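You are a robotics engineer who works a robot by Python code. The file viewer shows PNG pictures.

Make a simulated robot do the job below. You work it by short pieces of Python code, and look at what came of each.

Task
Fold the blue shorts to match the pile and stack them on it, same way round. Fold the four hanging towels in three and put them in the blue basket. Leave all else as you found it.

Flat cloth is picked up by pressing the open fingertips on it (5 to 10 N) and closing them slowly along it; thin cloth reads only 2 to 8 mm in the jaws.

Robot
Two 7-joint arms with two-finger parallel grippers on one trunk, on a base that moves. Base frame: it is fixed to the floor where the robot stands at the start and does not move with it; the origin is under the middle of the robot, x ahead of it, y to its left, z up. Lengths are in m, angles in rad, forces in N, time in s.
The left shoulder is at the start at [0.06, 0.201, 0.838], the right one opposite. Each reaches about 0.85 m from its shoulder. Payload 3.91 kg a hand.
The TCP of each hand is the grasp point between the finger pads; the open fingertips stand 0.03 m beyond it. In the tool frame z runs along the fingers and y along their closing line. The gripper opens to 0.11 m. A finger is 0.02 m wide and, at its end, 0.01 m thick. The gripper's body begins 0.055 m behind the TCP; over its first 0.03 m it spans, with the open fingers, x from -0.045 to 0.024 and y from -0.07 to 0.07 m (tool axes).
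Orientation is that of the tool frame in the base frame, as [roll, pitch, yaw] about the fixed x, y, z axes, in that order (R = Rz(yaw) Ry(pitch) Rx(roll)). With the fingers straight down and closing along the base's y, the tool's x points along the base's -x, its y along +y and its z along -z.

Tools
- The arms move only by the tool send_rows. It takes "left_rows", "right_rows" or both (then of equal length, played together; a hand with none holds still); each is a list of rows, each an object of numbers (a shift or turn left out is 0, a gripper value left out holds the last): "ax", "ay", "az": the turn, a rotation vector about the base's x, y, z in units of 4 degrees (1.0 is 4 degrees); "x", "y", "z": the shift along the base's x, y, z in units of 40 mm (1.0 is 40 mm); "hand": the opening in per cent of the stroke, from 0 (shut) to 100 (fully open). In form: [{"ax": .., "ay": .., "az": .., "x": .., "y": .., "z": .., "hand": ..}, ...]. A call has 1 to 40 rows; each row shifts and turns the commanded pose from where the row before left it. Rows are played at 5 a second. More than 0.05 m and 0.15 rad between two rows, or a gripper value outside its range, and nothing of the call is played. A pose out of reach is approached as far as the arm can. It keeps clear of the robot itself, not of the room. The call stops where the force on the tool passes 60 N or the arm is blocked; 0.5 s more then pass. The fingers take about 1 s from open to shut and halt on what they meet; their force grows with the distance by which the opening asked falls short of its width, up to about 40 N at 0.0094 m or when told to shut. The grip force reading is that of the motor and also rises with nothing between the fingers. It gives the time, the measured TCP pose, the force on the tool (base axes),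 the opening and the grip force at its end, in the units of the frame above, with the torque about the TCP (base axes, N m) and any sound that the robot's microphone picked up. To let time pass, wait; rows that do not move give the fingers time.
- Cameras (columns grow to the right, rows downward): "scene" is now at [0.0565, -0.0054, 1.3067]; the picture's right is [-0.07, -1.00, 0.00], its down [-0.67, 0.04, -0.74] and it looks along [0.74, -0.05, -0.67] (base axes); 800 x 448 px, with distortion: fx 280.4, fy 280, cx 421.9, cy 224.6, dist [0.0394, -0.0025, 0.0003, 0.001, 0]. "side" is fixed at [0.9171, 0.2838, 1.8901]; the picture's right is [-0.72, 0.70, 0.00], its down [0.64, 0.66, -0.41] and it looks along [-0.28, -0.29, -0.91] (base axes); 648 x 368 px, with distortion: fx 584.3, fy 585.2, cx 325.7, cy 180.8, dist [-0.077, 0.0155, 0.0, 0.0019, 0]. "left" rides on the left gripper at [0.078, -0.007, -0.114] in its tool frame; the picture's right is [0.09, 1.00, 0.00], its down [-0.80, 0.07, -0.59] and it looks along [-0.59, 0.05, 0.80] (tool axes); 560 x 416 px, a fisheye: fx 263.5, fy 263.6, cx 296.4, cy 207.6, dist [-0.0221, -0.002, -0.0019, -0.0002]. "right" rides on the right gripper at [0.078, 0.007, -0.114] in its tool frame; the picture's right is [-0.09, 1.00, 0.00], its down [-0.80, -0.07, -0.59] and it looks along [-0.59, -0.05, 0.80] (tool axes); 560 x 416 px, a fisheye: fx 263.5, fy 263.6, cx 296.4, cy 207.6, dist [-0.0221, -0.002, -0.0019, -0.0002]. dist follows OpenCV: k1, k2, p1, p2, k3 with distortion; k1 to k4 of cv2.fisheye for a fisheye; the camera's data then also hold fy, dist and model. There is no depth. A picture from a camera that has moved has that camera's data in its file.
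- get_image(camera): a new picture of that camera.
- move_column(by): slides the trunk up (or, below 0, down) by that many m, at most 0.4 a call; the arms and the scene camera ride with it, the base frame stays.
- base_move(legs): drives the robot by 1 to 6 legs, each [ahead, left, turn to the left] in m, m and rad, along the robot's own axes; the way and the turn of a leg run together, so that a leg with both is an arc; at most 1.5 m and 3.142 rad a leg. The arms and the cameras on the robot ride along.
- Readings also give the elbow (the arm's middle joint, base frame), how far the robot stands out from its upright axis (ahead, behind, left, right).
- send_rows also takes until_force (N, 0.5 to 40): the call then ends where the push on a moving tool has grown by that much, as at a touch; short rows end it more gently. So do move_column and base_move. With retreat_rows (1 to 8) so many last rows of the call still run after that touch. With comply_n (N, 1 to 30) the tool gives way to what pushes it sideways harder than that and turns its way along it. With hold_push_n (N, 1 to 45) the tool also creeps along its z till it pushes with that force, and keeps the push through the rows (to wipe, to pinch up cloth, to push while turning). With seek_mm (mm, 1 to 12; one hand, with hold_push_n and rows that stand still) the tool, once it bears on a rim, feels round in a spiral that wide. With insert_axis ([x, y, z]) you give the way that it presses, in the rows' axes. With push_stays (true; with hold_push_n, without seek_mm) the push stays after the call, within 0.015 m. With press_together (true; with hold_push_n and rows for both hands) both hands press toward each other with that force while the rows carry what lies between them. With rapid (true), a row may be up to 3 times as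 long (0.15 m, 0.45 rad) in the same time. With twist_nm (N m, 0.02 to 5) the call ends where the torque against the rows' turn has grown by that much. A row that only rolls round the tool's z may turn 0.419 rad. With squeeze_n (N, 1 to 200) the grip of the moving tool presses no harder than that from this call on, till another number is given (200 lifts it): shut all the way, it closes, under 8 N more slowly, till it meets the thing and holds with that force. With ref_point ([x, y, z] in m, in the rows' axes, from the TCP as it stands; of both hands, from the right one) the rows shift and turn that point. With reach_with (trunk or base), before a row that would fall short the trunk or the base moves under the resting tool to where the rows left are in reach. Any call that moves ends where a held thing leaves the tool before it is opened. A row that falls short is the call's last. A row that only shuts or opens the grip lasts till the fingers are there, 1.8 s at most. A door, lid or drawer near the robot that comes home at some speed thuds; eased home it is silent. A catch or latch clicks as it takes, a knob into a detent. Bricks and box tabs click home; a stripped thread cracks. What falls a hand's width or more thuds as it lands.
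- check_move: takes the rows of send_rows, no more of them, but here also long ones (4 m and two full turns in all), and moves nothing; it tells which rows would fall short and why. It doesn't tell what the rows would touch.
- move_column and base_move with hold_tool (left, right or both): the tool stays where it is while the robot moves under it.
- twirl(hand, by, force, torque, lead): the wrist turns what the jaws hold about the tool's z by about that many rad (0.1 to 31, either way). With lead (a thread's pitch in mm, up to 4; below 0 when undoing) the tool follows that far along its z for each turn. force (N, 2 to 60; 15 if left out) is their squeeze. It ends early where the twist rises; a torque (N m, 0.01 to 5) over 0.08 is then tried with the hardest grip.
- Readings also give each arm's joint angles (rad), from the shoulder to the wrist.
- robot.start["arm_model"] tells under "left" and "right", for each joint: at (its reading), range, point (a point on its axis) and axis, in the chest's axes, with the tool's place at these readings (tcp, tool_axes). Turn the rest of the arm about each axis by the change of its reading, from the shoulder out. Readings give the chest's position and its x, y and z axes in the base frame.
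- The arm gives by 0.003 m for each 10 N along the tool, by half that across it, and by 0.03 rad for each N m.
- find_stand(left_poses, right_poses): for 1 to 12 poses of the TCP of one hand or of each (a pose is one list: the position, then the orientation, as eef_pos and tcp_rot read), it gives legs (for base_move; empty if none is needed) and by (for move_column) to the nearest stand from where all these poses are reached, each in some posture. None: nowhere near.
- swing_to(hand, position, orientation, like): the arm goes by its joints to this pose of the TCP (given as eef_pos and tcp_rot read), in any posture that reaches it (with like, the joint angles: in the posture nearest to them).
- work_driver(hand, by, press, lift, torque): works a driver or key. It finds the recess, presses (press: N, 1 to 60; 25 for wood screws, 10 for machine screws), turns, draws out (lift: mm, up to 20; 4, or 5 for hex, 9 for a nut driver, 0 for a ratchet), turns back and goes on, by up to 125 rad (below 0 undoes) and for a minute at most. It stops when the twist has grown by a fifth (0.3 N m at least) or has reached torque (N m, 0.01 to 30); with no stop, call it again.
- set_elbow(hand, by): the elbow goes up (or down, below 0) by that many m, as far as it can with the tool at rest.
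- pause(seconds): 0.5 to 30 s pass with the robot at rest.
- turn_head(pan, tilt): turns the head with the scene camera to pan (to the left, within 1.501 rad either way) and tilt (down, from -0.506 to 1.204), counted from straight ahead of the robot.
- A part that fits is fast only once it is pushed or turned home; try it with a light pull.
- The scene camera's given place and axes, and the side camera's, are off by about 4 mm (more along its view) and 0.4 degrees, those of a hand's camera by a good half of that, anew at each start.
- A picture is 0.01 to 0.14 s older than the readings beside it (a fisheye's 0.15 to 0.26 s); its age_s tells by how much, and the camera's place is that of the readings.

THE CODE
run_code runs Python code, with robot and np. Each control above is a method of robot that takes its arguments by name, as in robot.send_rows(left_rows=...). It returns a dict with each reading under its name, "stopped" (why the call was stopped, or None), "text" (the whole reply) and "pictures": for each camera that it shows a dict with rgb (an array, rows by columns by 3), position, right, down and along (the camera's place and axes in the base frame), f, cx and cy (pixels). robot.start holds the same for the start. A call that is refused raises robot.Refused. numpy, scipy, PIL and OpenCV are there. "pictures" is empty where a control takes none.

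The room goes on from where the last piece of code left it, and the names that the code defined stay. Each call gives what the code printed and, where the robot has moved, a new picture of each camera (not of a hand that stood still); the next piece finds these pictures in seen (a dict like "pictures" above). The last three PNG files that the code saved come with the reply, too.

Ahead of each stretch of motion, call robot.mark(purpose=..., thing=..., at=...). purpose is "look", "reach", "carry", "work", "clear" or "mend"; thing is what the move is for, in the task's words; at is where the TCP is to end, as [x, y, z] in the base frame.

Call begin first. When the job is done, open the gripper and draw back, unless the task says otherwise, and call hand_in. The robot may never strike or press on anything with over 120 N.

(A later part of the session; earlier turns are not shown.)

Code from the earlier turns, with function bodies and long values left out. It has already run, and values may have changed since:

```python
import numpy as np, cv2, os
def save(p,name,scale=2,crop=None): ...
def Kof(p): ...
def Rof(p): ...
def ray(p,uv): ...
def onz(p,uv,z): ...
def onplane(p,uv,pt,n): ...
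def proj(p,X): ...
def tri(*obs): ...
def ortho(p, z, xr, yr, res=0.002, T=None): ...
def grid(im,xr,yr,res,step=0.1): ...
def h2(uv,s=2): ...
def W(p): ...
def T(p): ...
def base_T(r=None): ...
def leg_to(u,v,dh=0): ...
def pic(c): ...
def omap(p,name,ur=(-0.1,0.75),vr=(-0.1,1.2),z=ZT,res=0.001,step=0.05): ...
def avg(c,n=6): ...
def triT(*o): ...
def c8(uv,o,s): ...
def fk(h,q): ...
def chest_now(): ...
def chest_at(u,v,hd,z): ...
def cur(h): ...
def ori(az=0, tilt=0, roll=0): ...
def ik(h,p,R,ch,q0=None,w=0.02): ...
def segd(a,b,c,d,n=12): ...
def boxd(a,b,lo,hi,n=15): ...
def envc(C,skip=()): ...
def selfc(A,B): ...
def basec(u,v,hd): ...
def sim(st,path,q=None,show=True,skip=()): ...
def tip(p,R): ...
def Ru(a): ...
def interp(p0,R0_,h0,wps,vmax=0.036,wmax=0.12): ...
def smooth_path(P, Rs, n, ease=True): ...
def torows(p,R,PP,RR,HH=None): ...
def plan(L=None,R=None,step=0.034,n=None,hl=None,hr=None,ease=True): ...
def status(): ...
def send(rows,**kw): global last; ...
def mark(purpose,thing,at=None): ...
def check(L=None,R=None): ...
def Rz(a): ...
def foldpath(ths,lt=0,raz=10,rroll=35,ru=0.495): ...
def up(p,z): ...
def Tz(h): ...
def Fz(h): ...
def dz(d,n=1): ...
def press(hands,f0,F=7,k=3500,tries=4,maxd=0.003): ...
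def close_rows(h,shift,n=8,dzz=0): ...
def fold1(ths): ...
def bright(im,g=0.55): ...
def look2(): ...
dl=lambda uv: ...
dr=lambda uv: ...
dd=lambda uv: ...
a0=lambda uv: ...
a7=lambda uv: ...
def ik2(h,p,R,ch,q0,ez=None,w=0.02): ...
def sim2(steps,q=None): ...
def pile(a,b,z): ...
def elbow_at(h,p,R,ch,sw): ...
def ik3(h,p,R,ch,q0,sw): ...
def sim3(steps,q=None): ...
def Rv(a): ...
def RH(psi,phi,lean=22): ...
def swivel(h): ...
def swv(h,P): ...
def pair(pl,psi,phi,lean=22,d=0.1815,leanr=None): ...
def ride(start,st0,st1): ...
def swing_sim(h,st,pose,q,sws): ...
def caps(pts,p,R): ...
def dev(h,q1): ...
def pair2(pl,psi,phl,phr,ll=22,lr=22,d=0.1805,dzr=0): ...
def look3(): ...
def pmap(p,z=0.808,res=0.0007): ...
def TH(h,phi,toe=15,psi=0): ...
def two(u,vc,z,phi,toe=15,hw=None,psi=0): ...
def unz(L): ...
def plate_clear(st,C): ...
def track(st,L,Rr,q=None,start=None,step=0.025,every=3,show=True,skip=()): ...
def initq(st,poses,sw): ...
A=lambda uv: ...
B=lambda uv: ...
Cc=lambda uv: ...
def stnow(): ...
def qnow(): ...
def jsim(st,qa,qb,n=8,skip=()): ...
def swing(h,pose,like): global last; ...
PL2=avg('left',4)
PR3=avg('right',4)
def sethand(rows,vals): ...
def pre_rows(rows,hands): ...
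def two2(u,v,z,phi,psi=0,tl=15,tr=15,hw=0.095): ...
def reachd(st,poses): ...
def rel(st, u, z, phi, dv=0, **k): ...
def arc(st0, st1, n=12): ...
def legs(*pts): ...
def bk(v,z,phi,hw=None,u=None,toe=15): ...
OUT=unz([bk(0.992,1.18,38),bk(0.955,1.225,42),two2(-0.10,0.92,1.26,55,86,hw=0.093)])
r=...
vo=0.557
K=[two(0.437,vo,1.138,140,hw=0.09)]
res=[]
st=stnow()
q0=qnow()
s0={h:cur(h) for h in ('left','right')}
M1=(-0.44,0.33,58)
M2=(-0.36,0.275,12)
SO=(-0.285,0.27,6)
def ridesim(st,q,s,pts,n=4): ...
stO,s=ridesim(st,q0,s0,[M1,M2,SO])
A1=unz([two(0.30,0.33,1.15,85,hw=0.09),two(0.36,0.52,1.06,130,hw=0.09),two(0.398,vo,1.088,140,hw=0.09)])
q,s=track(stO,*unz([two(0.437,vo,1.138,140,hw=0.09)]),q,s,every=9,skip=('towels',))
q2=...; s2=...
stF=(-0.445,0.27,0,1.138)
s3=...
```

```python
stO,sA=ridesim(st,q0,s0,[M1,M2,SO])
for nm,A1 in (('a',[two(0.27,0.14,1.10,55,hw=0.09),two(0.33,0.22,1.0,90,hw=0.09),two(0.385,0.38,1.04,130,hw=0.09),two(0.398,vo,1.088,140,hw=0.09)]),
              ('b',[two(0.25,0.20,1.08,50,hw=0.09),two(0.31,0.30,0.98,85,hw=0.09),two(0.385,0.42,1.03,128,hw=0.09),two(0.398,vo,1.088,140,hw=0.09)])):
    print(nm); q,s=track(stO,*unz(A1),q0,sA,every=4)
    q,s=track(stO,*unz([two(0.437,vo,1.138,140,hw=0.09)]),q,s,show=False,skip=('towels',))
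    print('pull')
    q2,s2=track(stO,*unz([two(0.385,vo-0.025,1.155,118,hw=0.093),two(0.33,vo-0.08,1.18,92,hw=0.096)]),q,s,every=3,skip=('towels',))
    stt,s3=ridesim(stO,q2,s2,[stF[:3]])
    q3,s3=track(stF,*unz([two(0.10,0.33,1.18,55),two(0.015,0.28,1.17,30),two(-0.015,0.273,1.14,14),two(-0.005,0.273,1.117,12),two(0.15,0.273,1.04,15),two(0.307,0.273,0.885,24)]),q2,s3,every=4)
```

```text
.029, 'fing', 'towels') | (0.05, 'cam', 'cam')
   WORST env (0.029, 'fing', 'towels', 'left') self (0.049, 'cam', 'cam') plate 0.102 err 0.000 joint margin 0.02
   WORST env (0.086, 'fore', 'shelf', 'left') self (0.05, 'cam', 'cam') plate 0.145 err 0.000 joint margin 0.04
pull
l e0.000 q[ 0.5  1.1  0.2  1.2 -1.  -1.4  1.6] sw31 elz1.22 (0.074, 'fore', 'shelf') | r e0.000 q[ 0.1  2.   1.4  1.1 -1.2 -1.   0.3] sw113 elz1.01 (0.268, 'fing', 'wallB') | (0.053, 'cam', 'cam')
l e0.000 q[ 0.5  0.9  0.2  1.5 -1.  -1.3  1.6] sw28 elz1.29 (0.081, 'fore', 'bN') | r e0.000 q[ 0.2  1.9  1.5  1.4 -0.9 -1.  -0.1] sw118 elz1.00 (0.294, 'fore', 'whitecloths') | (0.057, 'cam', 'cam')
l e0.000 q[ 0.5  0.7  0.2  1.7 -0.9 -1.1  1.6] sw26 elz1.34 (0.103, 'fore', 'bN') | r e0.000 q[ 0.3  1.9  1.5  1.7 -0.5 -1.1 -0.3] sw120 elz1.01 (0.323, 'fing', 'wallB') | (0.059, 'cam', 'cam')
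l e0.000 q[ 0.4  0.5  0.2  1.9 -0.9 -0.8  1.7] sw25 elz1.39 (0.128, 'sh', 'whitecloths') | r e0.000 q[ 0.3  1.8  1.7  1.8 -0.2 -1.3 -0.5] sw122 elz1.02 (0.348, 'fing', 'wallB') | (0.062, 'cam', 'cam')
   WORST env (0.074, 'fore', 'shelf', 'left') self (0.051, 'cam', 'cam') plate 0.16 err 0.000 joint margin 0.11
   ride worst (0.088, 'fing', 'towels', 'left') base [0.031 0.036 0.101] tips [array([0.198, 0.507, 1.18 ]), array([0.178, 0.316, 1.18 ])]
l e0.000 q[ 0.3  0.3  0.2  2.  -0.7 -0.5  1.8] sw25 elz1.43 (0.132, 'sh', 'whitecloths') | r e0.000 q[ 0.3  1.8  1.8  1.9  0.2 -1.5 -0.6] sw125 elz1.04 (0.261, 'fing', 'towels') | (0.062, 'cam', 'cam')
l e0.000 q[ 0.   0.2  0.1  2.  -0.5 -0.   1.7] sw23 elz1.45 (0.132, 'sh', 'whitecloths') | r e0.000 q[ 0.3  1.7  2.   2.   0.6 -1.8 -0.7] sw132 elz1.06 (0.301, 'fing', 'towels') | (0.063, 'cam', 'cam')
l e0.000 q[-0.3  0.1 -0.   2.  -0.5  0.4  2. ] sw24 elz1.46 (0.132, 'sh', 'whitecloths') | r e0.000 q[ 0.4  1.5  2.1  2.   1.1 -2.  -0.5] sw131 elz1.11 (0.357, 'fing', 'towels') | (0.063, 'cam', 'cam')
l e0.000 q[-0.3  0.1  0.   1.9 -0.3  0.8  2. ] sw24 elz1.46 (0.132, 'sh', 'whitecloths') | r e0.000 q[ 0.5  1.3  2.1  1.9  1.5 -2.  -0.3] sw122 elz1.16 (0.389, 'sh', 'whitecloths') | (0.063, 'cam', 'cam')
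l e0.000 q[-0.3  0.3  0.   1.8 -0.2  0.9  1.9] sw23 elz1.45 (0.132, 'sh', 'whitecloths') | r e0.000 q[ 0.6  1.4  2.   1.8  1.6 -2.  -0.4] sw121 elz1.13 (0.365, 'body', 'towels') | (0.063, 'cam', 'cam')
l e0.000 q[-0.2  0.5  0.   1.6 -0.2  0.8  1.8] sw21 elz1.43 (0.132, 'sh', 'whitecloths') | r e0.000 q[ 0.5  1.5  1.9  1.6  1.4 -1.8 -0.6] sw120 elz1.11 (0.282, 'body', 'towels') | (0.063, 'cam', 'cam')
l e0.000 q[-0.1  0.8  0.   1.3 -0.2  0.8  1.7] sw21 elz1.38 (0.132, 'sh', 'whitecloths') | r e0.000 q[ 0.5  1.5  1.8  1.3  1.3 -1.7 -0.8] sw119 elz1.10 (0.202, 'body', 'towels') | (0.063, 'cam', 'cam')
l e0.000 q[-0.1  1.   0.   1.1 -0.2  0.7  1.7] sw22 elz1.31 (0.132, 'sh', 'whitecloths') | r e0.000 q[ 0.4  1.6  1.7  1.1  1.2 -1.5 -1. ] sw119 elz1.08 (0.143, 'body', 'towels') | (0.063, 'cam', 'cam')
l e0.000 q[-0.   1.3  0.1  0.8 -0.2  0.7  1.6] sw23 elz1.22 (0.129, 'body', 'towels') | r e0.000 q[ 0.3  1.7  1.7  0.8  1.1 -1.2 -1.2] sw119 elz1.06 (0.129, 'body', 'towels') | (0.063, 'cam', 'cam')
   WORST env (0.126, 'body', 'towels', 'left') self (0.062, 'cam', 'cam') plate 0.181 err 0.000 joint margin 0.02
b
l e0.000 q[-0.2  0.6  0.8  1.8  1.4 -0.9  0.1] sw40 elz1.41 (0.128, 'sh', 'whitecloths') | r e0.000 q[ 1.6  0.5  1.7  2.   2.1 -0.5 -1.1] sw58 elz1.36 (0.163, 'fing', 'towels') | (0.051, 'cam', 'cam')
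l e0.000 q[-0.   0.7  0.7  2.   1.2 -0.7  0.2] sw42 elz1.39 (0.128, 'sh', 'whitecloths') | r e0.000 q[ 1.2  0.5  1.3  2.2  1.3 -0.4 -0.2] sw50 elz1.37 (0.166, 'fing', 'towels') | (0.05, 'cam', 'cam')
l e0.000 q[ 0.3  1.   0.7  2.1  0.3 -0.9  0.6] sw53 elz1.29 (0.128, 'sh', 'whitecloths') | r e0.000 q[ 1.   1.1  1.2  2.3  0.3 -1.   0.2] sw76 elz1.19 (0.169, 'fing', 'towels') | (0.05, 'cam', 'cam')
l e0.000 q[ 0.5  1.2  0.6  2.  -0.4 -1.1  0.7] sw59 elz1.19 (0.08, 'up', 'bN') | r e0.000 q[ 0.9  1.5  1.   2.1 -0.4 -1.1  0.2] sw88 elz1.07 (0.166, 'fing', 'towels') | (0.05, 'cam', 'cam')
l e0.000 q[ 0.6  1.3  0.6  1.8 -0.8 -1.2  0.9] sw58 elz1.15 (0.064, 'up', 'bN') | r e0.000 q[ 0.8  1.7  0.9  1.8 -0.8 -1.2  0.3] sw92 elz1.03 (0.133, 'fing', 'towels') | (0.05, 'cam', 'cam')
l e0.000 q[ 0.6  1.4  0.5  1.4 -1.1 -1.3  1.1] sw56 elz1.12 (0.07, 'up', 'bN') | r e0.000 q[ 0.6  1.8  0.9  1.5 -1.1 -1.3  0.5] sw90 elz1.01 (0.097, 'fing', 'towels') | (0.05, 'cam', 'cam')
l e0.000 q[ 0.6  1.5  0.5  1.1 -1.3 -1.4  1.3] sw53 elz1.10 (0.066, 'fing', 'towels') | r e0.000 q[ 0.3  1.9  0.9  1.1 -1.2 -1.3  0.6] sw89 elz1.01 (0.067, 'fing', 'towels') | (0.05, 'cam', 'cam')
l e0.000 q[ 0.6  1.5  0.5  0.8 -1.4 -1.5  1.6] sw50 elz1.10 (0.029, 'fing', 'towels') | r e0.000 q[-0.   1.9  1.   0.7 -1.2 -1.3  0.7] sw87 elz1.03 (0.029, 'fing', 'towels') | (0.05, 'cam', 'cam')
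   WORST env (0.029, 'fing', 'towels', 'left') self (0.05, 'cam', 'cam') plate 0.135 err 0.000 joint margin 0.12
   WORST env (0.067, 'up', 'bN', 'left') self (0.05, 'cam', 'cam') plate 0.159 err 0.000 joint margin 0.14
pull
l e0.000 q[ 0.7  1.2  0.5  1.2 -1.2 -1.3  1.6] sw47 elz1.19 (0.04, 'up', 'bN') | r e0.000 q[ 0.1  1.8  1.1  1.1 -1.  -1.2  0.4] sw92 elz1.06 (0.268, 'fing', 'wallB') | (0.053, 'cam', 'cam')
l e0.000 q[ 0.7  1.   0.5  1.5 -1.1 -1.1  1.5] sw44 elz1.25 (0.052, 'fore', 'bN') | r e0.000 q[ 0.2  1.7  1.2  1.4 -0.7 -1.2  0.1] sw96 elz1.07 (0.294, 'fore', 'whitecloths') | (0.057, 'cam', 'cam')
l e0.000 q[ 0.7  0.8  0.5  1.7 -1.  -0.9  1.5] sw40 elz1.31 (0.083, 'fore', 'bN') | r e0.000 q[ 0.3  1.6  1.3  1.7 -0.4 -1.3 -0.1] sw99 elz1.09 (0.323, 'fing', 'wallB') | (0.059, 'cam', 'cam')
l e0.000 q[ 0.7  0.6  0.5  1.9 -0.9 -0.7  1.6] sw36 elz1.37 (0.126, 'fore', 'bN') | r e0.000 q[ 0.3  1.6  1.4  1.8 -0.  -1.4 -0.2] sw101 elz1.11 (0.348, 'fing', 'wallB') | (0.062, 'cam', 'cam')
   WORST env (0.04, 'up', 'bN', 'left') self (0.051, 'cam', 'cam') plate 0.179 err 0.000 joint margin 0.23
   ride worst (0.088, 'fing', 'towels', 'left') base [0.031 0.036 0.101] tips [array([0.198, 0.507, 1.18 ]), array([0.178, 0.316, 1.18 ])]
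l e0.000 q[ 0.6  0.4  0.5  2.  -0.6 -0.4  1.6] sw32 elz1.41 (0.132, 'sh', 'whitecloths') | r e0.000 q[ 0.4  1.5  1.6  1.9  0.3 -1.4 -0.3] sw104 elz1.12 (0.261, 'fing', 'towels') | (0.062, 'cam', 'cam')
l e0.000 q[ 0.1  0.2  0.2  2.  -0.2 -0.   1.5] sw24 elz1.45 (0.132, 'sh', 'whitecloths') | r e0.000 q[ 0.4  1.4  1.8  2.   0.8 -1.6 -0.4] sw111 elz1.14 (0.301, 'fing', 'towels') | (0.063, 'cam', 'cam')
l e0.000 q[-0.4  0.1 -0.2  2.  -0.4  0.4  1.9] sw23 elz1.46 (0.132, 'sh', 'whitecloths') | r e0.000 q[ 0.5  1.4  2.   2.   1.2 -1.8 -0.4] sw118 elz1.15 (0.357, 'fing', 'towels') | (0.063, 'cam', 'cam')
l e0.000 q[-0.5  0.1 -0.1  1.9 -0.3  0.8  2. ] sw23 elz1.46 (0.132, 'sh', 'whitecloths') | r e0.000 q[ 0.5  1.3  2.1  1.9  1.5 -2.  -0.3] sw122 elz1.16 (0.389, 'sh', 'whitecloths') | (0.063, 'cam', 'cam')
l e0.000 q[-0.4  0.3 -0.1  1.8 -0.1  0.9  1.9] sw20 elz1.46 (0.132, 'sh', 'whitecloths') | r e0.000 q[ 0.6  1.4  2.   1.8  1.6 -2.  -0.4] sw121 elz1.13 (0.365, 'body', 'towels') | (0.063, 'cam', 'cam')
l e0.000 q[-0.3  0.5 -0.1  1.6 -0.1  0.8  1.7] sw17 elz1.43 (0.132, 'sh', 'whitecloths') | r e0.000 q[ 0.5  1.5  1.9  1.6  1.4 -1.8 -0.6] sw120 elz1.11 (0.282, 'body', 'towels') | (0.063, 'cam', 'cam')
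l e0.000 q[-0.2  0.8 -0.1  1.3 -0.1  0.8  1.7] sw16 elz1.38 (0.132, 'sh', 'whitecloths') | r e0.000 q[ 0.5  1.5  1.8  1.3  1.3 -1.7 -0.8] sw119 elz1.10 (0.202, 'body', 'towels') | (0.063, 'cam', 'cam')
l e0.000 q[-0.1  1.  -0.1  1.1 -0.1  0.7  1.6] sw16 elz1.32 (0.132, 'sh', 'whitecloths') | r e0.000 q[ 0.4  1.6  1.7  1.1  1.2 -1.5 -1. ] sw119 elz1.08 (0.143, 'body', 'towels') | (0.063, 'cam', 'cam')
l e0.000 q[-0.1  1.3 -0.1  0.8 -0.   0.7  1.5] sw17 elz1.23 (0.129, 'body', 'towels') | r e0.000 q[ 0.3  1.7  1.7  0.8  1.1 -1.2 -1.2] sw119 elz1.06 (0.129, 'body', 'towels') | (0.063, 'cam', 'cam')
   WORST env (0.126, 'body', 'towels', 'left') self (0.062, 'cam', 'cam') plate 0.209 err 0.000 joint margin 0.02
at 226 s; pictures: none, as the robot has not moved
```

```python
def resw(st,q,s,sws):
    ch=chest_at(*st); q=dict(q)
    for h,sw in sws.items():
        P=fk(h,q[h])[2]@ch[1].T+ch[0]; s0_=swv(h,P); z0=P[3,2]
        for x in np.linspace(s0_,sw,5)[1:]: q[h],e1,e2,pts=ik3(h,*s[h],ch,q[h],x)
        print('   resw',h,s0_,'->',sw,'dz %.3f'%(pts[3,2]-z0),np.round(q[h],2),envc(caps(pts,*s[h]),('towels',)))
    return q
A1=unz([two(0.25,0.20,1.08,50,hw=0.09),two(0.31,0.30,0.98,85,hw=0.09),two(0.385,0.42,1.03,128,hw=0.09),two(0.398,vo,1.088,140,hw=0.09)])
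q,s=track(stO,*A1,q0,sA,show=False)
q,s=track(stO,*unz([two(0.437,vo,1.138,140,hw=0.09)]),q,s,show=False,skip=('towels',))
for nm,PU in (('diag',[two(0.39,vo-0.04,1.155,122,hw=0.093),two(0.345,vo-0.16,1.18,98,hw=0.096)]),('short',[two(0.385,vo-0.025,1.155,118,hw=0.093),two(0.33,vo-0.08,1.18,92,hw=0.096)])):
    print(nm); q2,s2=track(stO,*unz(PU),q,s,every=9,skip=('towels',))
    stt,s3=ridesim(stO,q2,s2,[stF[:3]])
    LAY=unz([two(0.10,0.29,1.18,55),two(0.015,0.275,1.17,30),two(-0.015,0.273,1.14,14),two(-0.005,0.273,1.117,12),two(0.15,0.273,1.04,15),two(0.307,0.273,0.885,24),two(0.244,0.273,0.885,32),two(0.179,0.273,0.85,42),two(0.134,0.273,0.803,50)])
    for sws in ({},{'left':62,'right':66}):
        q3=resw(stF,q2,s3,sws); q3,_=track(stF,*LAY,q3,s3,every=8)
```

```text
WORST env (0.029, 'fing', 'towels', 'left') self (0.05, 'cam', 'cam') plate 0.135 err 0.000 joint margin 0.12
   WORST env (0.067, 'up', 'bN', 'left') self (0.05, 'cam', 'cam') plate 0.159 err 0.000 joint margin 0.14
diag
l e0.000 q[ 0.6  1.3  0.5  1.1 -1.3 -1.3  1.6] sw49 elz1.17 (0.048, 'up', 'bN') | r e0.000 q[ 0.1  1.8  1.1  1.  -1.1 -1.2  0.5] sw90 elz1.06 (0.261, 'fing', 'wallB') | (0.053, 'cam', 'cam')
l e0.000 q[ 0.5  0.7  0.6  1.9 -0.6 -0.9  1.2] sw41 elz1.34 (0.128, 'sh', 'whitecloths') | r e0.000 q[ 0.5  1.5  1.4  2.  -0.1 -1.2 -0.1] sw96 elz1.12 (0.333, 'fing', 'wallB') | (0.062, 'cam', 'cam')
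   WORST env (0.041, 'up', 'bN', 'left') self (0.052, 'cam', 'cam') plate 0.182 err 0.000 joint margin 0.24
   ride worst (0.073, 'fing', 'towels', 'left') base [0.031 0.036 0.101] tips [array([0.205, 0.426, 1.18 ]), array([0.185, 0.235, 1.18 ])]
l e0.000 q[ 0.4  0.4  0.5  2.  -0.1 -0.5  1.2] sw33 elz1.41 (0.132, 'sh', 'whitecloths') | r e0.000 q[ 0.6  1.3  1.5  2.   0.4 -1.3 -0.2] sw95 elz1.16 (0.26, 'fing', 'towels') | (0.062, 'cam', 'cam')
l e0.000 q[ 0.   0.1  0.4  2.   2.5 -0.4 -0.9] sw26 elz1.45 (0.132, 'sh', 'whitecloths') | r e0.000 q[ 0.7  1.1  1.9  2.   1.4 -1.5 -0.4] sw101 elz1.21 (0.358, 'fing', 'towels') | (0.063, 'cam', 'cam')
l e0.000 q[ 0.1  0.3  0.4  1.8  2.8 -0.9 -1.1] sw30 elz1.44 (0.132, 'sh', 'whitecloths') | r e0.000 q[ 0.6  1.2  1.8  1.8  1.8 -1.7 -0.4] sw104 elz1.19 (0.36, 'body', 'towels') | (0.063, 'cam', 'cam')
l e0.000 q[ 0.1  0.8  0.3  1.3  2.6 -0.8 -1.2] sw34 elz1.34 (0.132, 'sh', 'whitecloths') | r e0.000 q[ 0.5  1.4  1.6  1.3  1.5 -1.5 -0.8] sw105 elz1.14 (0.188, 'body', 'towels') | (0.063, 'cam', 'cam')
l e0.000 q[ 0.1  1.3  0.3  0.9  2.6 -0.6 -1.4] sw37 elz1.22 (0.132, 'sh', 'whitecloths') | r e0.000 q[ 0.4  1.6  1.5  0.9  1.3 -1.1 -1.1] sw106 elz1.07 (0.14, 'body', 'towels') | (0.063, 'cam', 'cam')
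l e0.000 q[-0.5  1.4 -0.7  1.8  2.8  0.9 -0.9] sw-21 elz1.24 (0.111, 'fore', 'whitecloths') | r e0.000 q[ 1.   1.9  1.2  1.8  0.3 -0.9 -0.5] sw114 elz0.94 (0.326, 'cam', 'whitecloths') | (0.063, 'cam', 'cam')
   WORST env (0.111, 'fore', 'whitecloths', 'left') self (0.062, 'cam', 'cam') plate 0.128 err 0.000 joint margin 0.02
   resw left 40.8 -> 62 dz -0.076 [ 0.82  0.91  1.01  1.91 -0.5  -0.7   0.83] (0.077, 'up', 'bL')
   resw right 95.9 -> 66 dz 0.136 [ 0.37  1.07  0.98  1.95 -0.02 -1.26  0.37] (0.389, 'sh', 'whitecloths')
l e0.000 q[ 0.7  0.5  0.9  2.   0.1 -0.5  0.8] sw45 elz1.37 (0.132, 'sh', 'whitecloths') | r e0.000 q[ 0.5  0.8  1.1  2.   0.5 -1.   0.3] sw62 elz1.31 (0.26, 'fing', 'towels') | (0.062, 'cam', 'cam')
l e0.000 q[ 0.4  0.1  0.8  2.   2.4 -0.5 -0.8] sw30 elz1.45 (0.132, 'sh', 'whitecloths') | r e0.000 q[ 0.7  0.5  1.5  2.   1.8 -0.9 -0.4] sw58 elz1.37 (0.358, 'fing', 'towels') | (0.063, 'cam', 'cam')
l e0.000 q[ 0.4  0.4  0.8  1.8  2.6 -0.9 -0.9] sw39 elz1.42 (0.132, 'sh', 'whitecloths') | r e0.000 q[ 0.7  0.7  1.4  1.8  2.2 -1.2 -0.6] sw68 elz1.33 (0.36, 'body', 'towels') | (0.063, 'cam', 'cam')
l e0.000 q[ 0.2  0.9  0.6  1.3  2.4 -0.9 -1.1] sw48 elz1.32 (0.132, 'sh', 'whitecloths') | r e0.000 q[ 0.4  1.1  1.1  1.3  1.9 -1.2 -0.9] sw75 elz1.24 (0.188, 'body', 'towels') | (0.063, 'cam', 'cam')
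l e0.000 q[ 0.2  1.3  0.5  0.9  2.2 -0.7 -1.2] sw51 elz1.20 (0.132, 'sh', 'whitecloths') | r e0.000 q[ 0.3  1.5  1.   0.9  1.7 -0.9 -1.1] sw78 elz1.14 (0.14, 'body', 'towels') | (0.063, 'cam', 'cam')
l e0.000 q[-0.5  1.4 -0.7  1.8  2.8  0.9 -0.9] sw-22 elz1.24 (0.111, 'fore', 'whitecloths') | r e0.000 q[ 0.8  1.6  0.9  1.8  0.2 -0.8 -0. ] sw90 elz1.03 (0.326, 'cam', 'whitecloths') | (0.063, 'cam', 'cam')
   WORST env (0.106, 'up', 'bL', 'left') self (0.062, 'cam', 'cam') plate 0.166 err 0.000 joint margin 0.02
short
l e0.000 q[ 0.7  1.2  0.5  1.2 -1.2 -1.3  1.6] sw47 elz1.19 (0.04, 'up', 'bN') | r e0.000 q[ 0.1  1.8  1.1  1.1 -1.  -1.2  0.4] sw92 elz1.06 (0.268, 'fing', 'wallB') | (0.053, 'cam', 'cam')
l e0.000 q[ 0.7  0.6  0.5  1.9 -0.9 -0.7  1.6] sw36 elz1.37 (0.126, 'fore', 'bN') | r e0.000 q[ 0.3  1.6  1.4  1.8 -0.  -1.4 -0.2] sw101 elz1.11 (0.348, 'fing', 'wallB') | (0.062, 'cam', 'cam')
   WORST env (0.04, 'up', 'bN', 'left') self (0.051, 'cam', 'cam') plate 0.179 err 0.000 joint margin 0.23
   ride worst (0.088, 'fing', 'towels', 'left') base [0.031 0.036 0.101] tips [array([0.198, 0.507, 1.18 ]), array([0.178, 0.316, 1.18 ])]
l e0.000 q[ 0.5  0.4  0.5  2.  -0.4 -0.5  1.4] sw31 elz1.42 (0.132, 'sh', 'whitecloths') | r e0.000 q[ 0.5  1.5  1.6  2.   0.4 -1.4 -0.3] sw105 elz1.12 (0.262, 'fing', 'towels') | (0.062, 'cam', 'cam')
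l e0.000 q[-1.5  0.3 -1.3  2.   0.2  0.4  1.4] sw5 elz1.48 (0.132, 'sh', 'whitecloths') | r e0.000 q[ 0.6  1.3  2.   2.   1.3 -1.8 -0.5] sw115 elz1.16 (0.362, 'fing', 'towels') | (0.063, 'cam', 'cam')
l e0.000 q[-1.1  0.5 -1.1  1.8  0.4  0.9  1.4] sw-6 elz1.47 (0.132, 'sh', 'whitecloths') | r e0.000 q[ 0.6  1.4  2.   1.8  1.6 -1.9 -0.4] sw119 elz1.13 (0.358, 'body', 'towels') | (0.063, 'cam', 'cam')
l e0.000 q[-0.6  1.  -0.8  1.3  0.7  0.9  1.2] sw-17 elz1.37 (0.132, 'sh', 'whitecloths') | r e0.000 q[ 0.5  1.5  1.7  1.3  1.3 -1.6 -0.9] sw117 elz1.10 (0.186, 'body', 'towels') | (0.063, 'cam', 'cam')
l e0.000 q[-0.3  1.3 -0.7  0.9  0.8  0.7  1.1] sw-17 elz1.25 (0.132, 'sh', 'whitecloths') | r e0.000 q[ 0.4  1.7  1.6  0.9  1.1 -1.2 -1.1] sw118 elz1.05 (0.141, 'body', 'towels') | (0.063, 'cam', 'cam')
l e0.000 q[ 0.4  1.3  0.4  1.8  0.  -0.7  0.8] sw50 elz1.18 (0.111, 'fore', 'whitecloths') | r e0.000 q[ 1.   2.   1.3  1.8  0.3 -1.  -0.7] sw124 elz0.91 (0.326, 'cam', 'whitecloths') | (0.063, 'cam', 'cam')
   WORST env (0.111, 'fore', 'whitecloths', 'left') self (0.062, 'cam', 'cam') plate 0.106 err 0.000 joint margin 0.02
   resw left 35.9 -> 62 dz -0.089 [ 1.06  0.83  1.13  1.87 -0.68 -0.44  1.06] (0.076, 'up', 'pink')
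   resw right 101.2 -> 66 dz 0.154 [ 0.13  1.13  0.98  1.84  0.21 -1.33  0.3 ] (0.358, 'cam', 'whitecloths')
l e0.000 q[ 0.8  0.5  0.9  2.  -0.1 -0.4  1. ] sw43 elz1.38 (0.132, 'sh', 'whitecloths') | r e0.000 q[ 0.3  0.9  1.1  2.   0.6 -1.1  0.2] sw65 elz1.30 (0.262, 'fing', 'towels') | (0.062, 'cam', 'cam')
l e0.000 q[ 0.2  0.1  0.6  2.   2.5 -0.5 -0.9] sw28 elz1.45 (0.132, 'sh', 'whitecloths') | r e0.000 q[ 0.8  0.6  1.6  2.   1.8 -1.  -0.4] sw64 elz1.35 (0.362, 'fing', 'towels') | (0.063, 'cam', 'cam')
l e0.000 q[ 0.2  0.3  0.6  1.8  2.7 -0.9 -1. ] sw34 elz1.43 (0.132, 'sh', 'whitecloths') | r e0.000 q[ 0.7  0.8  1.5  1.8  2.1 -1.3 -0.6] sw72 elz1.31 (0.358, 'body', 'towels') | (0.063, 'cam', 'cam')
l e0.000 q[ 0.1  0.9  0.5  1.3  2.5 -0.8 -1.1] sw40 elz1.33 (0.132, 'sh', 'whitecloths') | r e0.000 q[ 0.4  1.2  1.2  1.3  1.8 -1.2 -0.9] sw79 elz1.22 (0.186, 'body', 'towels') | (0.063, 'cam', 'cam')
l e0.000 q[ 0.1  1.3  0.4  0.9  2.4 -0.6 -1.3] sw42 elz1.22 (0.132, 'sh', 'whitecloths') | r e0.000 q[ 0.3  1.5  1.1  0.9  1.7 -0.9 -1.1] sw82 elz1.13 (0.141, 'body', 'towels') | (0.063, 'cam', 'cam')
l e0.000 q[-0.5  1.4 -0.7  1.8  2.8  0.9 -0.9] sw-22 elz1.24 (0.111, 'fore', 'whitecloths') | r e0.000 q[ 0.9  1.7  1.   1.8  0.3 -0.8 -0.1] sw93 elz1.02 (0.326, 'cam', 'whitecloths') | (0.063, 'cam', 'cam')
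   WORST env (0.111, 'fore', 'whitecloths', 'left') self (0.062, 'cam', 'cam') plate 0.164 err 0.000 joint margin 0.02
at 226 s; pictures: none, as the robot has not moved
```

```python
PU=[two(0.39,vo-0.04,1.155,122,hw=0.093),two(0.345,vo-0.16,1.18,98,hw=0.096)]
q2,s2=track(stO,*unz(PU),q,s,show=False,skip=('towels',)); stt,s3=ridesim(stO,q2,s2,[stF[:3]])
q3=resw(stF,q2,s3,{'left':82,'right':62}); q3,_=track(stF,*LAY,q3,s3,every=4)
mark('reach','orange towel',[0.40,0.647,1.07])
last=robot.base_move(legs=legs(M1,M2,SO)); status()
SC_O=avg('scene',3); save(SC_O,'s.png',2)
```

```text
WORST env (0.041, 'up', 'bN', 'left') self (0.052, 'cam', 'cam') plate 0.182 err 0.000 joint margin 0.24
   ride worst (0.073, 'fing', 'towels', 'left') base [0.031 0.036 0.101] tips [array([0.205, 0.426, 1.18 ]), array([0.185, 0.235, 1.18 ])]
   resw left 40.8 -> 82 dz -0.163 [ 0.94  1.16  1.3   1.91 -0.32 -0.58  0.37] (0.009, 'up', 'pink')
   resw right 95.9 -> 62 dz 0.153 [ 0.34  1.03  0.92  1.95 -0.   -1.26  0.44] (0.389, 'sh', 'whitecloths')
l e0.000 q[ 0.8  0.7  1.2  2.   0.3 -0.6  0.4] sw60 elz1.32 (0.131, 'up', 'bL') | r e0.000 q[ 0.4  0.8  1.1  2.   0.5 -1.   0.3] sw57 elz1.33 (0.26, 'fing', 'towels') | (0.062, 'cam', 'cam')
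l e0.000 q[ 0.6  0.3  1.   2.   1.2 -0.3  0.1] sw38 elz1.42 (0.132, 'sh', 'whitecloths') | r e0.000 q[ 0.5  0.5  1.1  2.   1.2 -0.7  0. ] sw49 elz1.39 (0.301, 'fing', 'towels') | (0.063, 'cam', 'cam')
l e0.000 q[ 0.8  0.3  1.3  2.   2.1 -0.6 -0.7] sw41 elz1.42 (0.132, 'sh', 'whitecloths') | r e0.000 q[ 0.7  0.4  1.4  2.   1.9 -0.8 -0.5] sw51 elz1.39 (0.358, 'fing', 'towels') | (0.063, 'cam', 'cam')
l e0.000 q[ 0.8  0.3  1.4  1.9  2.4 -1.  -0.8] sw46 elz1.41 (0.132, 'sh', 'whitecloths') | r e0.000 q[ 0.8  0.5  1.5  1.9  2.2 -1.1 -0.6] sw58 elz1.38 (0.389, 'sh', 'whitecloths') | (0.063, 'cam', 'cam')
l e0.000 q[ 0.6  0.5  1.2  1.8  2.4 -1.1 -0.7] sw54 elz1.38 (0.132, 'sh', 'whitecloths') | r e0.000 q[ 0.6  0.7  1.3  1.8  2.2 -1.2 -0.6] sw63 elz1.35 (0.36, 'body', 'towels') | (0.063, 'cam', 'cam')
l e0.000 q[ 0.5  0.8  1.   1.6  2.2 -1.1 -0.8] sw60 elz1.33 (0.132, 'sh', 'whitecloths') | r e0.000 q[ 0.5  0.9  1.2  1.6  2.1 -1.2 -0.7] sw68 elz1.30 (0.272, 'body', 'towels') | (0.063, 'cam', 'cam')
l e0.000 q[ 0.4  1.   0.9  1.3  2.1 -1.  -0.9] sw63 elz1.27 (0.132, 'sh', 'whitecloths') | r e0.000 q[ 0.4  1.1  1.1  1.3  1.9 -1.1 -0.9] sw71 elz1.25 (0.188, 'body', 'towels') | (0.063, 'cam', 'cam')
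l e0.000 q[ 0.3  1.3  0.9  0.9  2.  -0.9 -1.1] sw67 elz1.19 (0.129, 'body', 'towels') | r e0.000 q[ 0.3  1.4  1.   0.9  1.9 -1.  -1.1] sw74 elz1.17 (0.129, 'body', 'towels') | (0.063, 'cam', 'cam')
l e0.000 q[ 0.3  1.4  0.8  0.9  1.9 -0.8 -1.1] sw67 elz1.17 (0.132, 'sh', 'whitecloths') | r e0.000 q[ 0.3  1.4  0.9  0.9  1.8 -0.8 -1.1] sw74 elz1.15 (0.14, 'body', 'towels') | (0.063, 'cam', 'cam')
l e0.000 q[ 0.5  1.2  0.7  1.6  1.1 -0.5 -0.2] sw61 elz1.20 (0.119, 'up', 'bN') | r e0.000 q[ 0.5  1.3  0.9  1.6  1.  -0.6 -0.3] sw69 elz1.17 (0.252, 'body', 'towels') | (0.063, 'cam', 'cam')
l e0.000 q[ 0.8  1.5  0.8  1.8  0.2 -0.8  0.1] sw81 elz1.07 (0.069, 'up', 'shelf') | r e0.000 q[ 0.8  1.6  0.9  1.8  0.2 -0.8  0. ] sw86 elz1.05 (0.326, 'cam', 'whitecloths') | (0.063, 'cam', 'cam')
   WORST env (0.031, 'up', 'bL', 'left') self (0.062, 'cam', 'cam') plate 0.172 err 0.000 joint margin 0.42
t=231.2 stopped=None base=[-0.284  0.272  5.787] chestz=1.138
 left tip=[0.2351 0.1939 1.26  ] dir=[ 0.83 -0.09 -0.56] F=[ 1.8  1.  -2.1] open=0.0605 grip=0.0 q=[-0.4   0.64  0.8   1.58  1.6  -1.15 -0.  ] elbow=[-0.06  0.51  1.42] env=(0.132, 'sh', 'whitecloths')
 right tip=[0.2702 0.0108 1.2604] dir=[ 0.73  0.4  -0.56] F=[-0.1  1.4 -1.6] open=0.0608 grip=0.1 q=[ 1.57  0.66  1.96  1.72  2.27 -0.83 -1.47] elbow=[-0.18 -0.21  1.32] env=(0.145, 'fing', 'towels')
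 self=(0.055, 'cam', 'cam') []
at 231 s; pictures: scene, right, left, side, s.png
```

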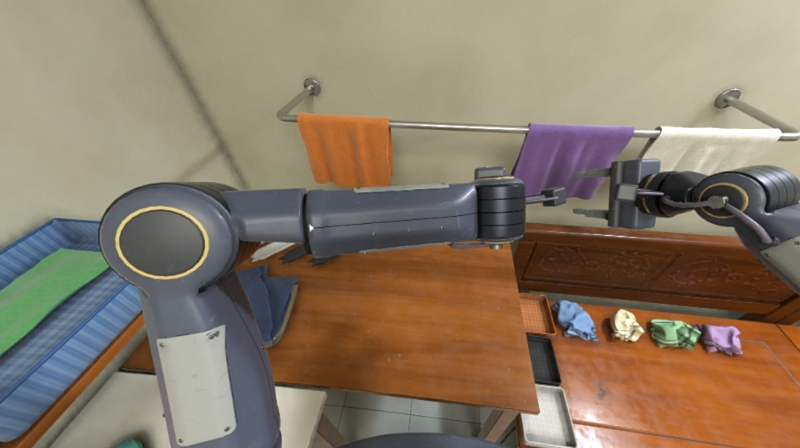

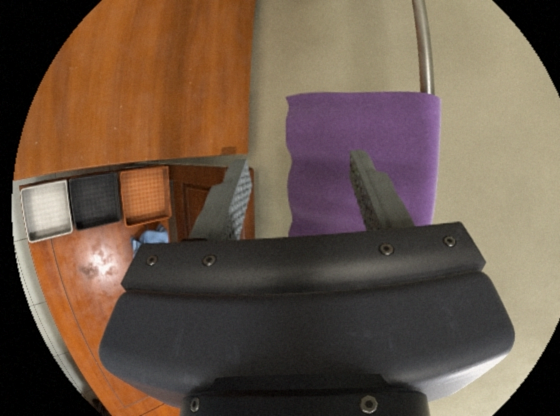

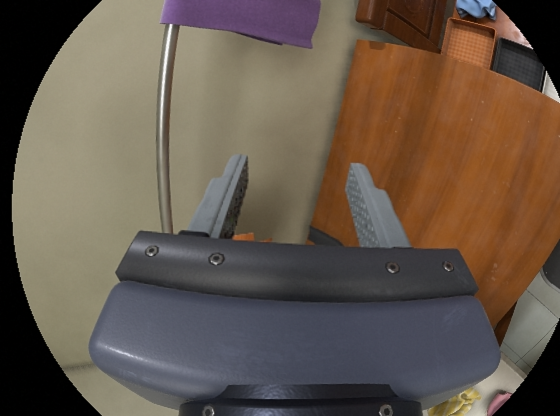

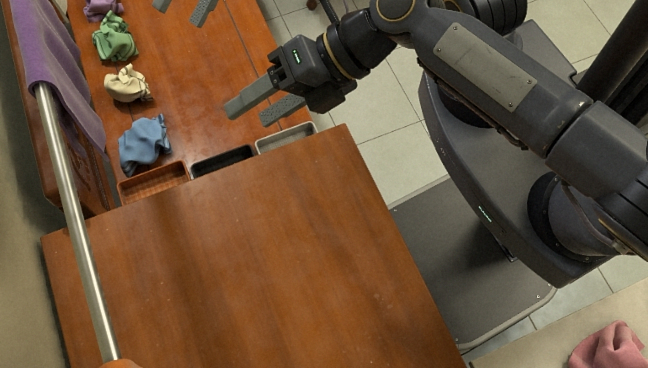

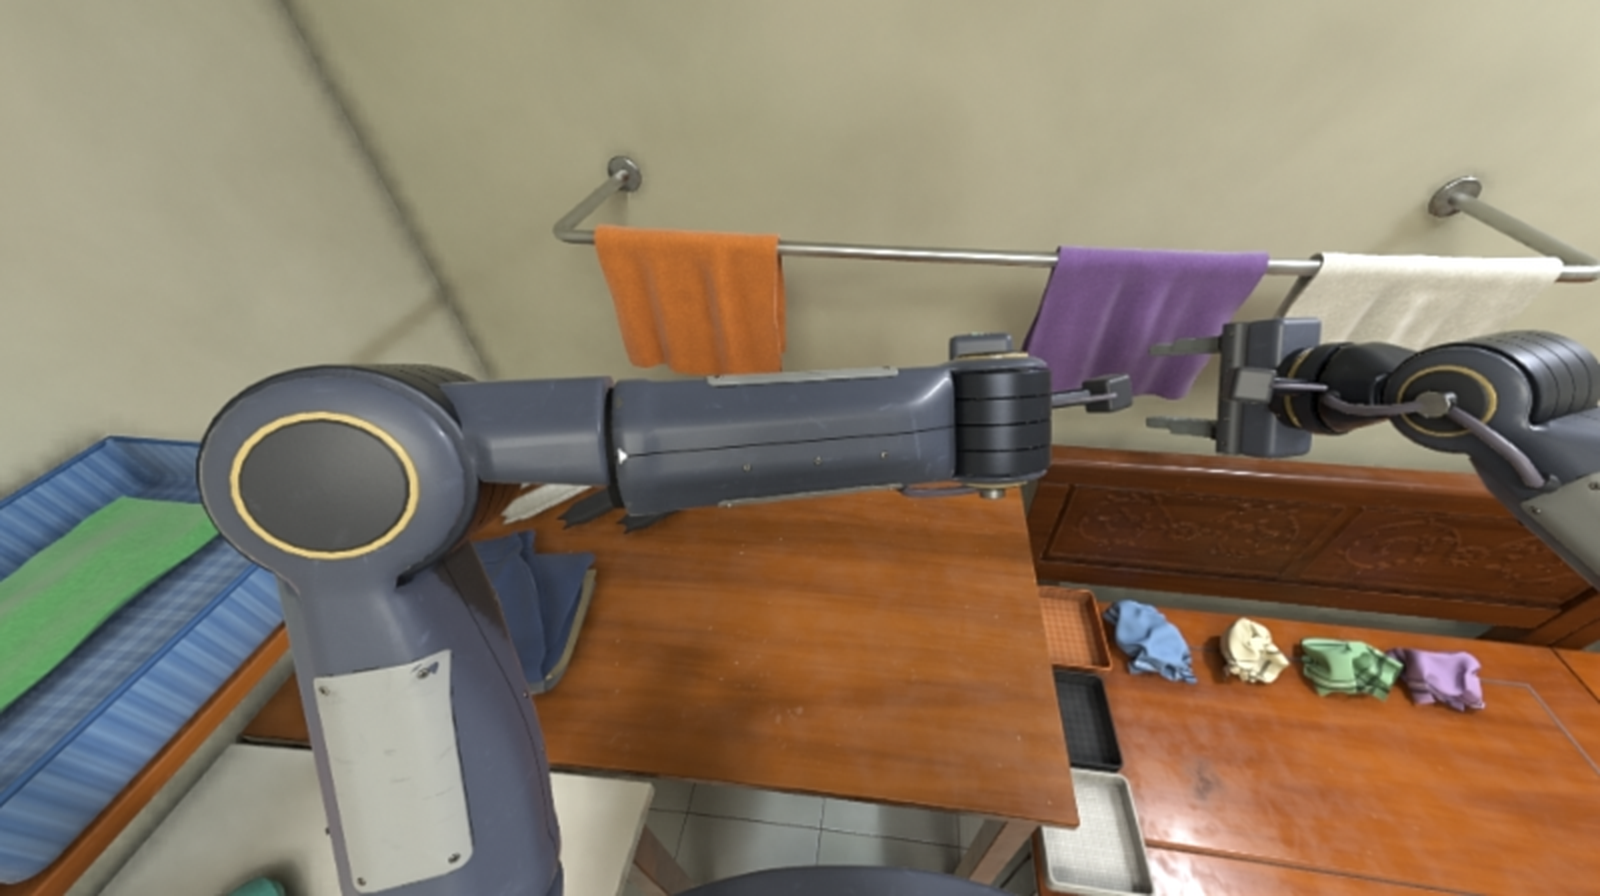

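```python
PUR_L=avg('left',3); PUR_R=avg('right',3)
st=stnow()
q,s=track(st,*A1,every=6); ok=track.ok; r=check(*A1)
if ok and 'every row' in r['text']:
    send(plan(*A1,step=0.04)); status(); print(swivel('left'),swivel('right'))
    OL=avg('left',3); OR=avg('right',3); a=avg('scene',3)
    save(np.hstack([bright(OL['rgb'][0:250,200:400],0.7),bright(OR['rgb'][0:250,200:400],0.7)]),'a.png',4)
```

```text
l e0.000 q[-0.3  0.6  0.8  1.7  1.5 -1.   0.1] sw40 elz1.41 (0.127, 'sh', 'whitecloths') | r e0.000 q[ 1.6  0.6  1.9  1.9  2.2 -0.7 -1.3] sw71 elz1.33 (0.156, 'fing', 'towels') | (0.053, 'cam', 'cam')
l e0.000 q[-0.   0.7  0.7  2.   1.2 -0.7  0.2] sw42 elz1.39 (0.127, 'sh', 'whitecloths') | r e0.000 q[ 1.2  0.5  1.3  2.2  1.3 -0.4 -0.2] sw49 elz1.37 (0.166, 'fing', 'towels') | (0.051, 'cam', 'cam')
l e0.000 q[ 0.4  1.1  0.7  2.1 -0.1 -1.   0.7] sw57 elz1.24 (0.11, 'up', 'bN') | r e0.000 q[ 1.   1.3  1.1  2.2 -0.  -1.1  0.2] sw84 elz1.12 (0.17, 'fing', 'towels') | (0.051, 'cam', 'cam')
l e0.000 q[ 0.6  1.3  0.6  1.8 -0.8 -1.2  0.9] sw58 elz1.15 (0.064, 'up', 'bN') | r e0.000 q[ 0.8  1.7  0.9  1.8 -0.8 -1.2  0.3] sw92 elz1.02 (0.134, 'fing', 'towels') | (0.05, 'cam', 'cam')
l e0.000 q[ 0.6  1.5  0.5  1.3 -1.2 -1.4  1.2] sw54 elz1.11 (0.074, 'up', 'bN') | r e0.000 q[ 0.4  1.8  0.9  1.3 -1.2 -1.3  0.6] sw89 elz1.01 (0.083, 'fing', 'towels') | (0.05, 'cam', 'cam')
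l e0.000 q[ 0.6  1.5  0.5  0.8 -1.3 -1.5  1.6] sw49 elz1.10 (0.029, 'fing', 'towels') | r e0.000 q[-0.   1.9  1.   0.7 -1.3 -1.3  0.7] sw88 elz1.03 (0.029, 'fing', 'towels') | (0.05, 'cam', 'cam')
   WORST env (0.029, 'fing', 'towels', 'left') self (0.05, 'cam', 'cam') plate 0.135 err 0.000 joint margin 0.12
every row is in reach
t=237.2 stopped=None base=[-0.284  0.272  5.787] chestz=1.137
 left tip=[0.3981 0.6464 1.0871] dir=[ 0.62 -0.26  0.74] F=[ 4.5 -2.6  0.5] open=0.0605 grip=0.0 q=[ 0.65  1.46  0.51  0.87 -1.35 -1.52  1.59] elbow=[-0.   0.7  1.1] env=(0.029, 'fing', 'towels')
 right tip=[0.3975 0.4698 1.0873] dir=[0.62 0.26 0.74] F=[ 1.6  4.3 -3.1] open=0.0608 grip=0.1 q=[-0.08  1.88  0.84  0.74 -1.06 -1.41  0.68] elbow=[0.11 0.16 1.05] env=(0.03, 'fing', 'towels')
 self=(0.047, 'cam', 'cam') ["left joints allow a turn about the tool's z of: [4.712, -1.396]", "right joints allow a turn about the tool's z of: [2.269, -3.84]"]
49.3 75.3
at 237 s; pictures: scene, right, left, side, a.png
```

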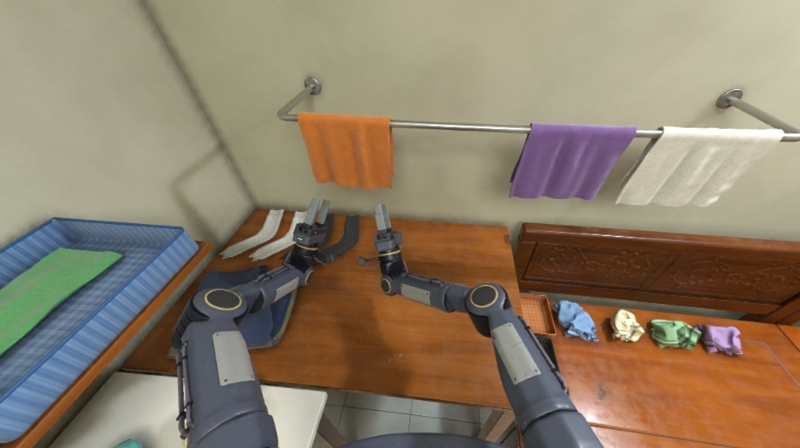

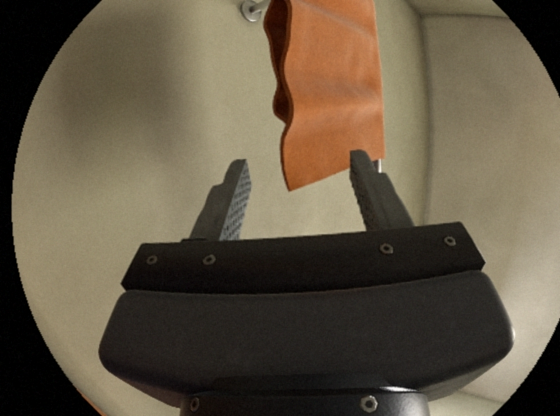

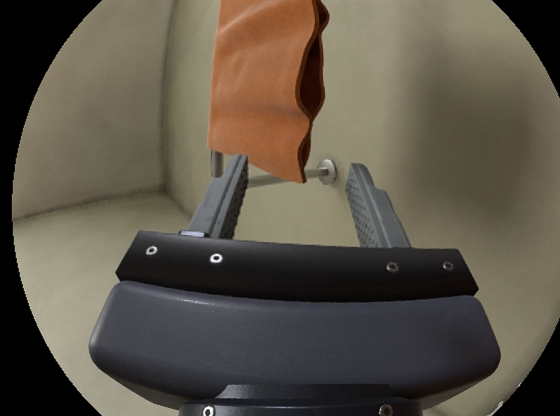

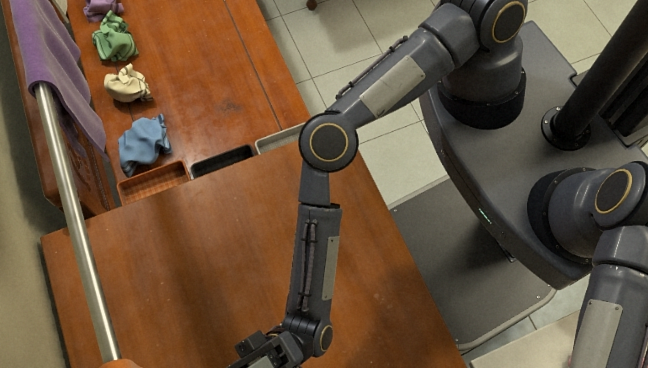

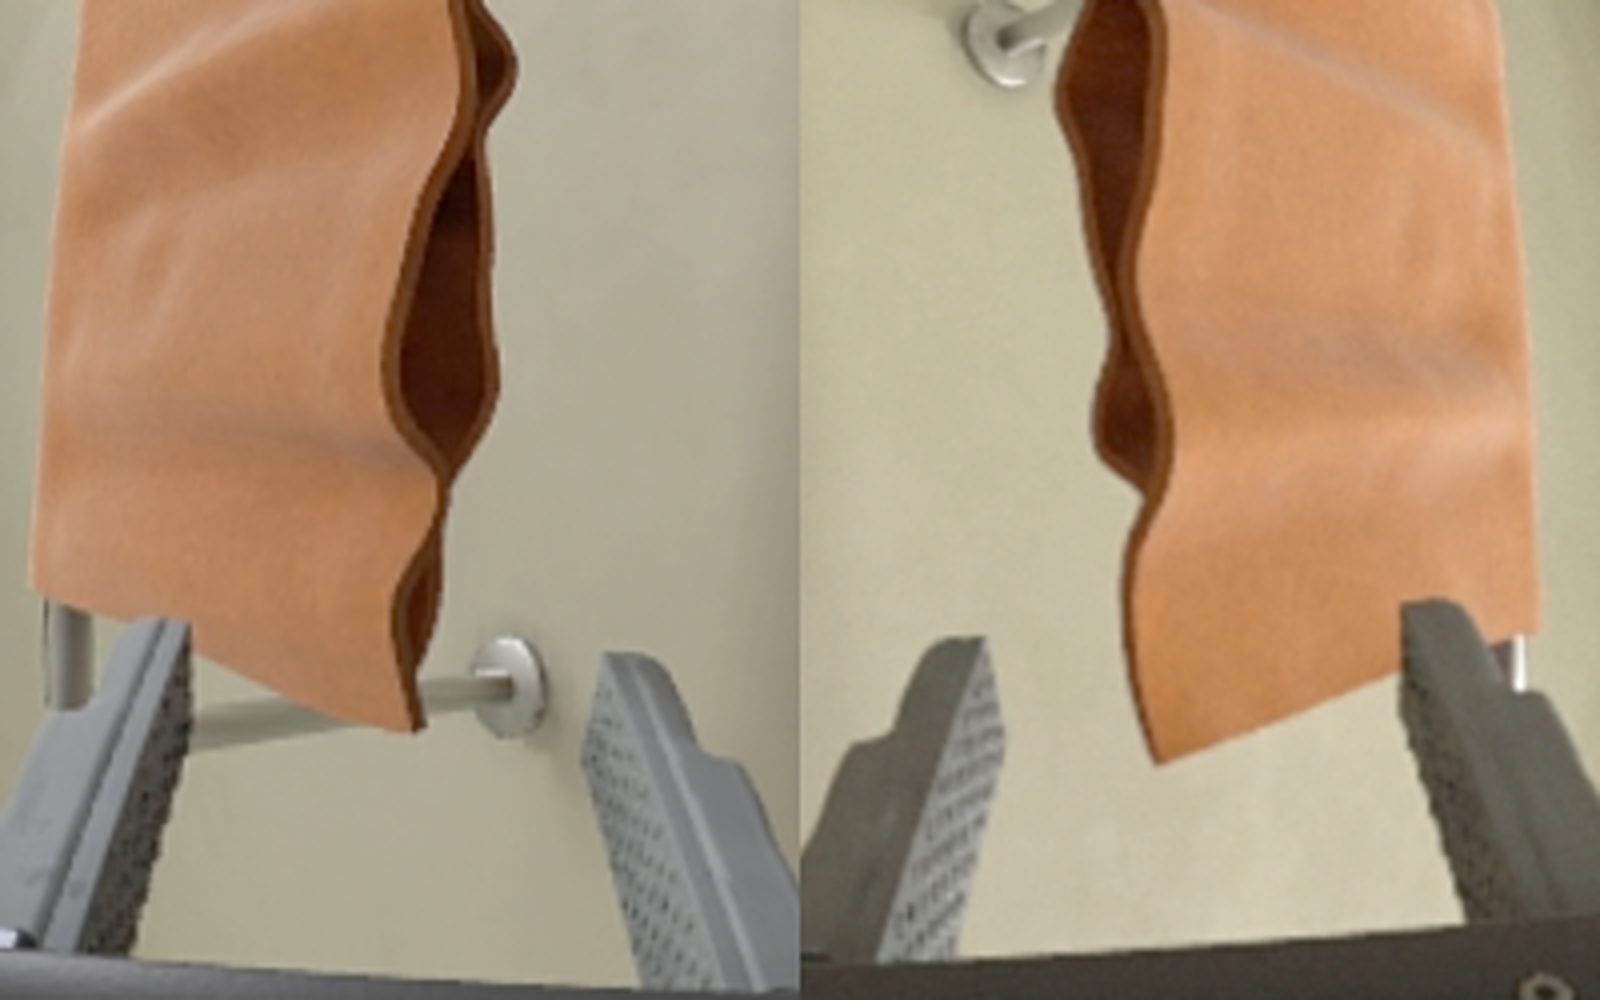

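```python
FL=T(onz(OL,c8((415,730),(200,0),4),1.1219)); FR=T(onz(OR,c8((1156-800,766),(200,0),4),1.1154))
print(FL,FR,'(green by the same rule)',T(onz(PL2,(306,194),1.1219)),T(onz(PR3,c8((330,716),(200,0),4),1.1154)))
vo=float((FL[1]+FR[1])/2); print(vo)
def rail_grip(v,phi,name):
    G=two(0.437,v,1.138,phi,hw=0.09)
    mark('reach',name,G[0][0])
    send(plan([G[0]],[G[1]],step=0.016))
    send({h+'_rows':[dict(hand=x) for x in (42,29,16,4,0,0)] for h in ('left','right')}); status()
if abs(vo-0.557)<0.015: rail_grip(vo,140,'orange towel')
```

```text
[0.4392 0.669  1.1219] [0.4338 0.4431 1.1154] (green by the same rule) [0.4412 0.3884 1.1219] [0.4396 0.163  1.1154]
0.5560124331297993
t=242.8 stopped=None base=[-0.284  0.272  5.787] chestz=1.138
 left tip=[0.4377 0.6462 1.1385] dir=[ 0.61 -0.26  0.75] F=[ 5.  -3.   0.8] open=0.0029 grip=39.8 q=[ 0.56  1.44  0.52  0.72 -1.31 -1.42  1.69] elbow=[0.02 0.68 1.12] env=(-0.012, 'fing', 'towels')
 right tip=[0.4376 0.4635 1.1383] dir=[0.63 0.26 0.74] F=[ 1.3  3.8 -3.4] open=0.0029 grip=39.8 q=[-0.1   1.81  0.89  0.65 -1.05 -1.28  0.74] elbow=[0.11 0.17 1.07] env=(-0.012, 'fing', 'towels')
 self=(0.052, 'cam', 'cam') ["left joints allow a turn about the tool's z of: [4.712, -1.222]", "right joints allow a turn about the tool's z of: [2.269, -3.84]"]
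at 243 s; pictures: scene, right, left, side
```

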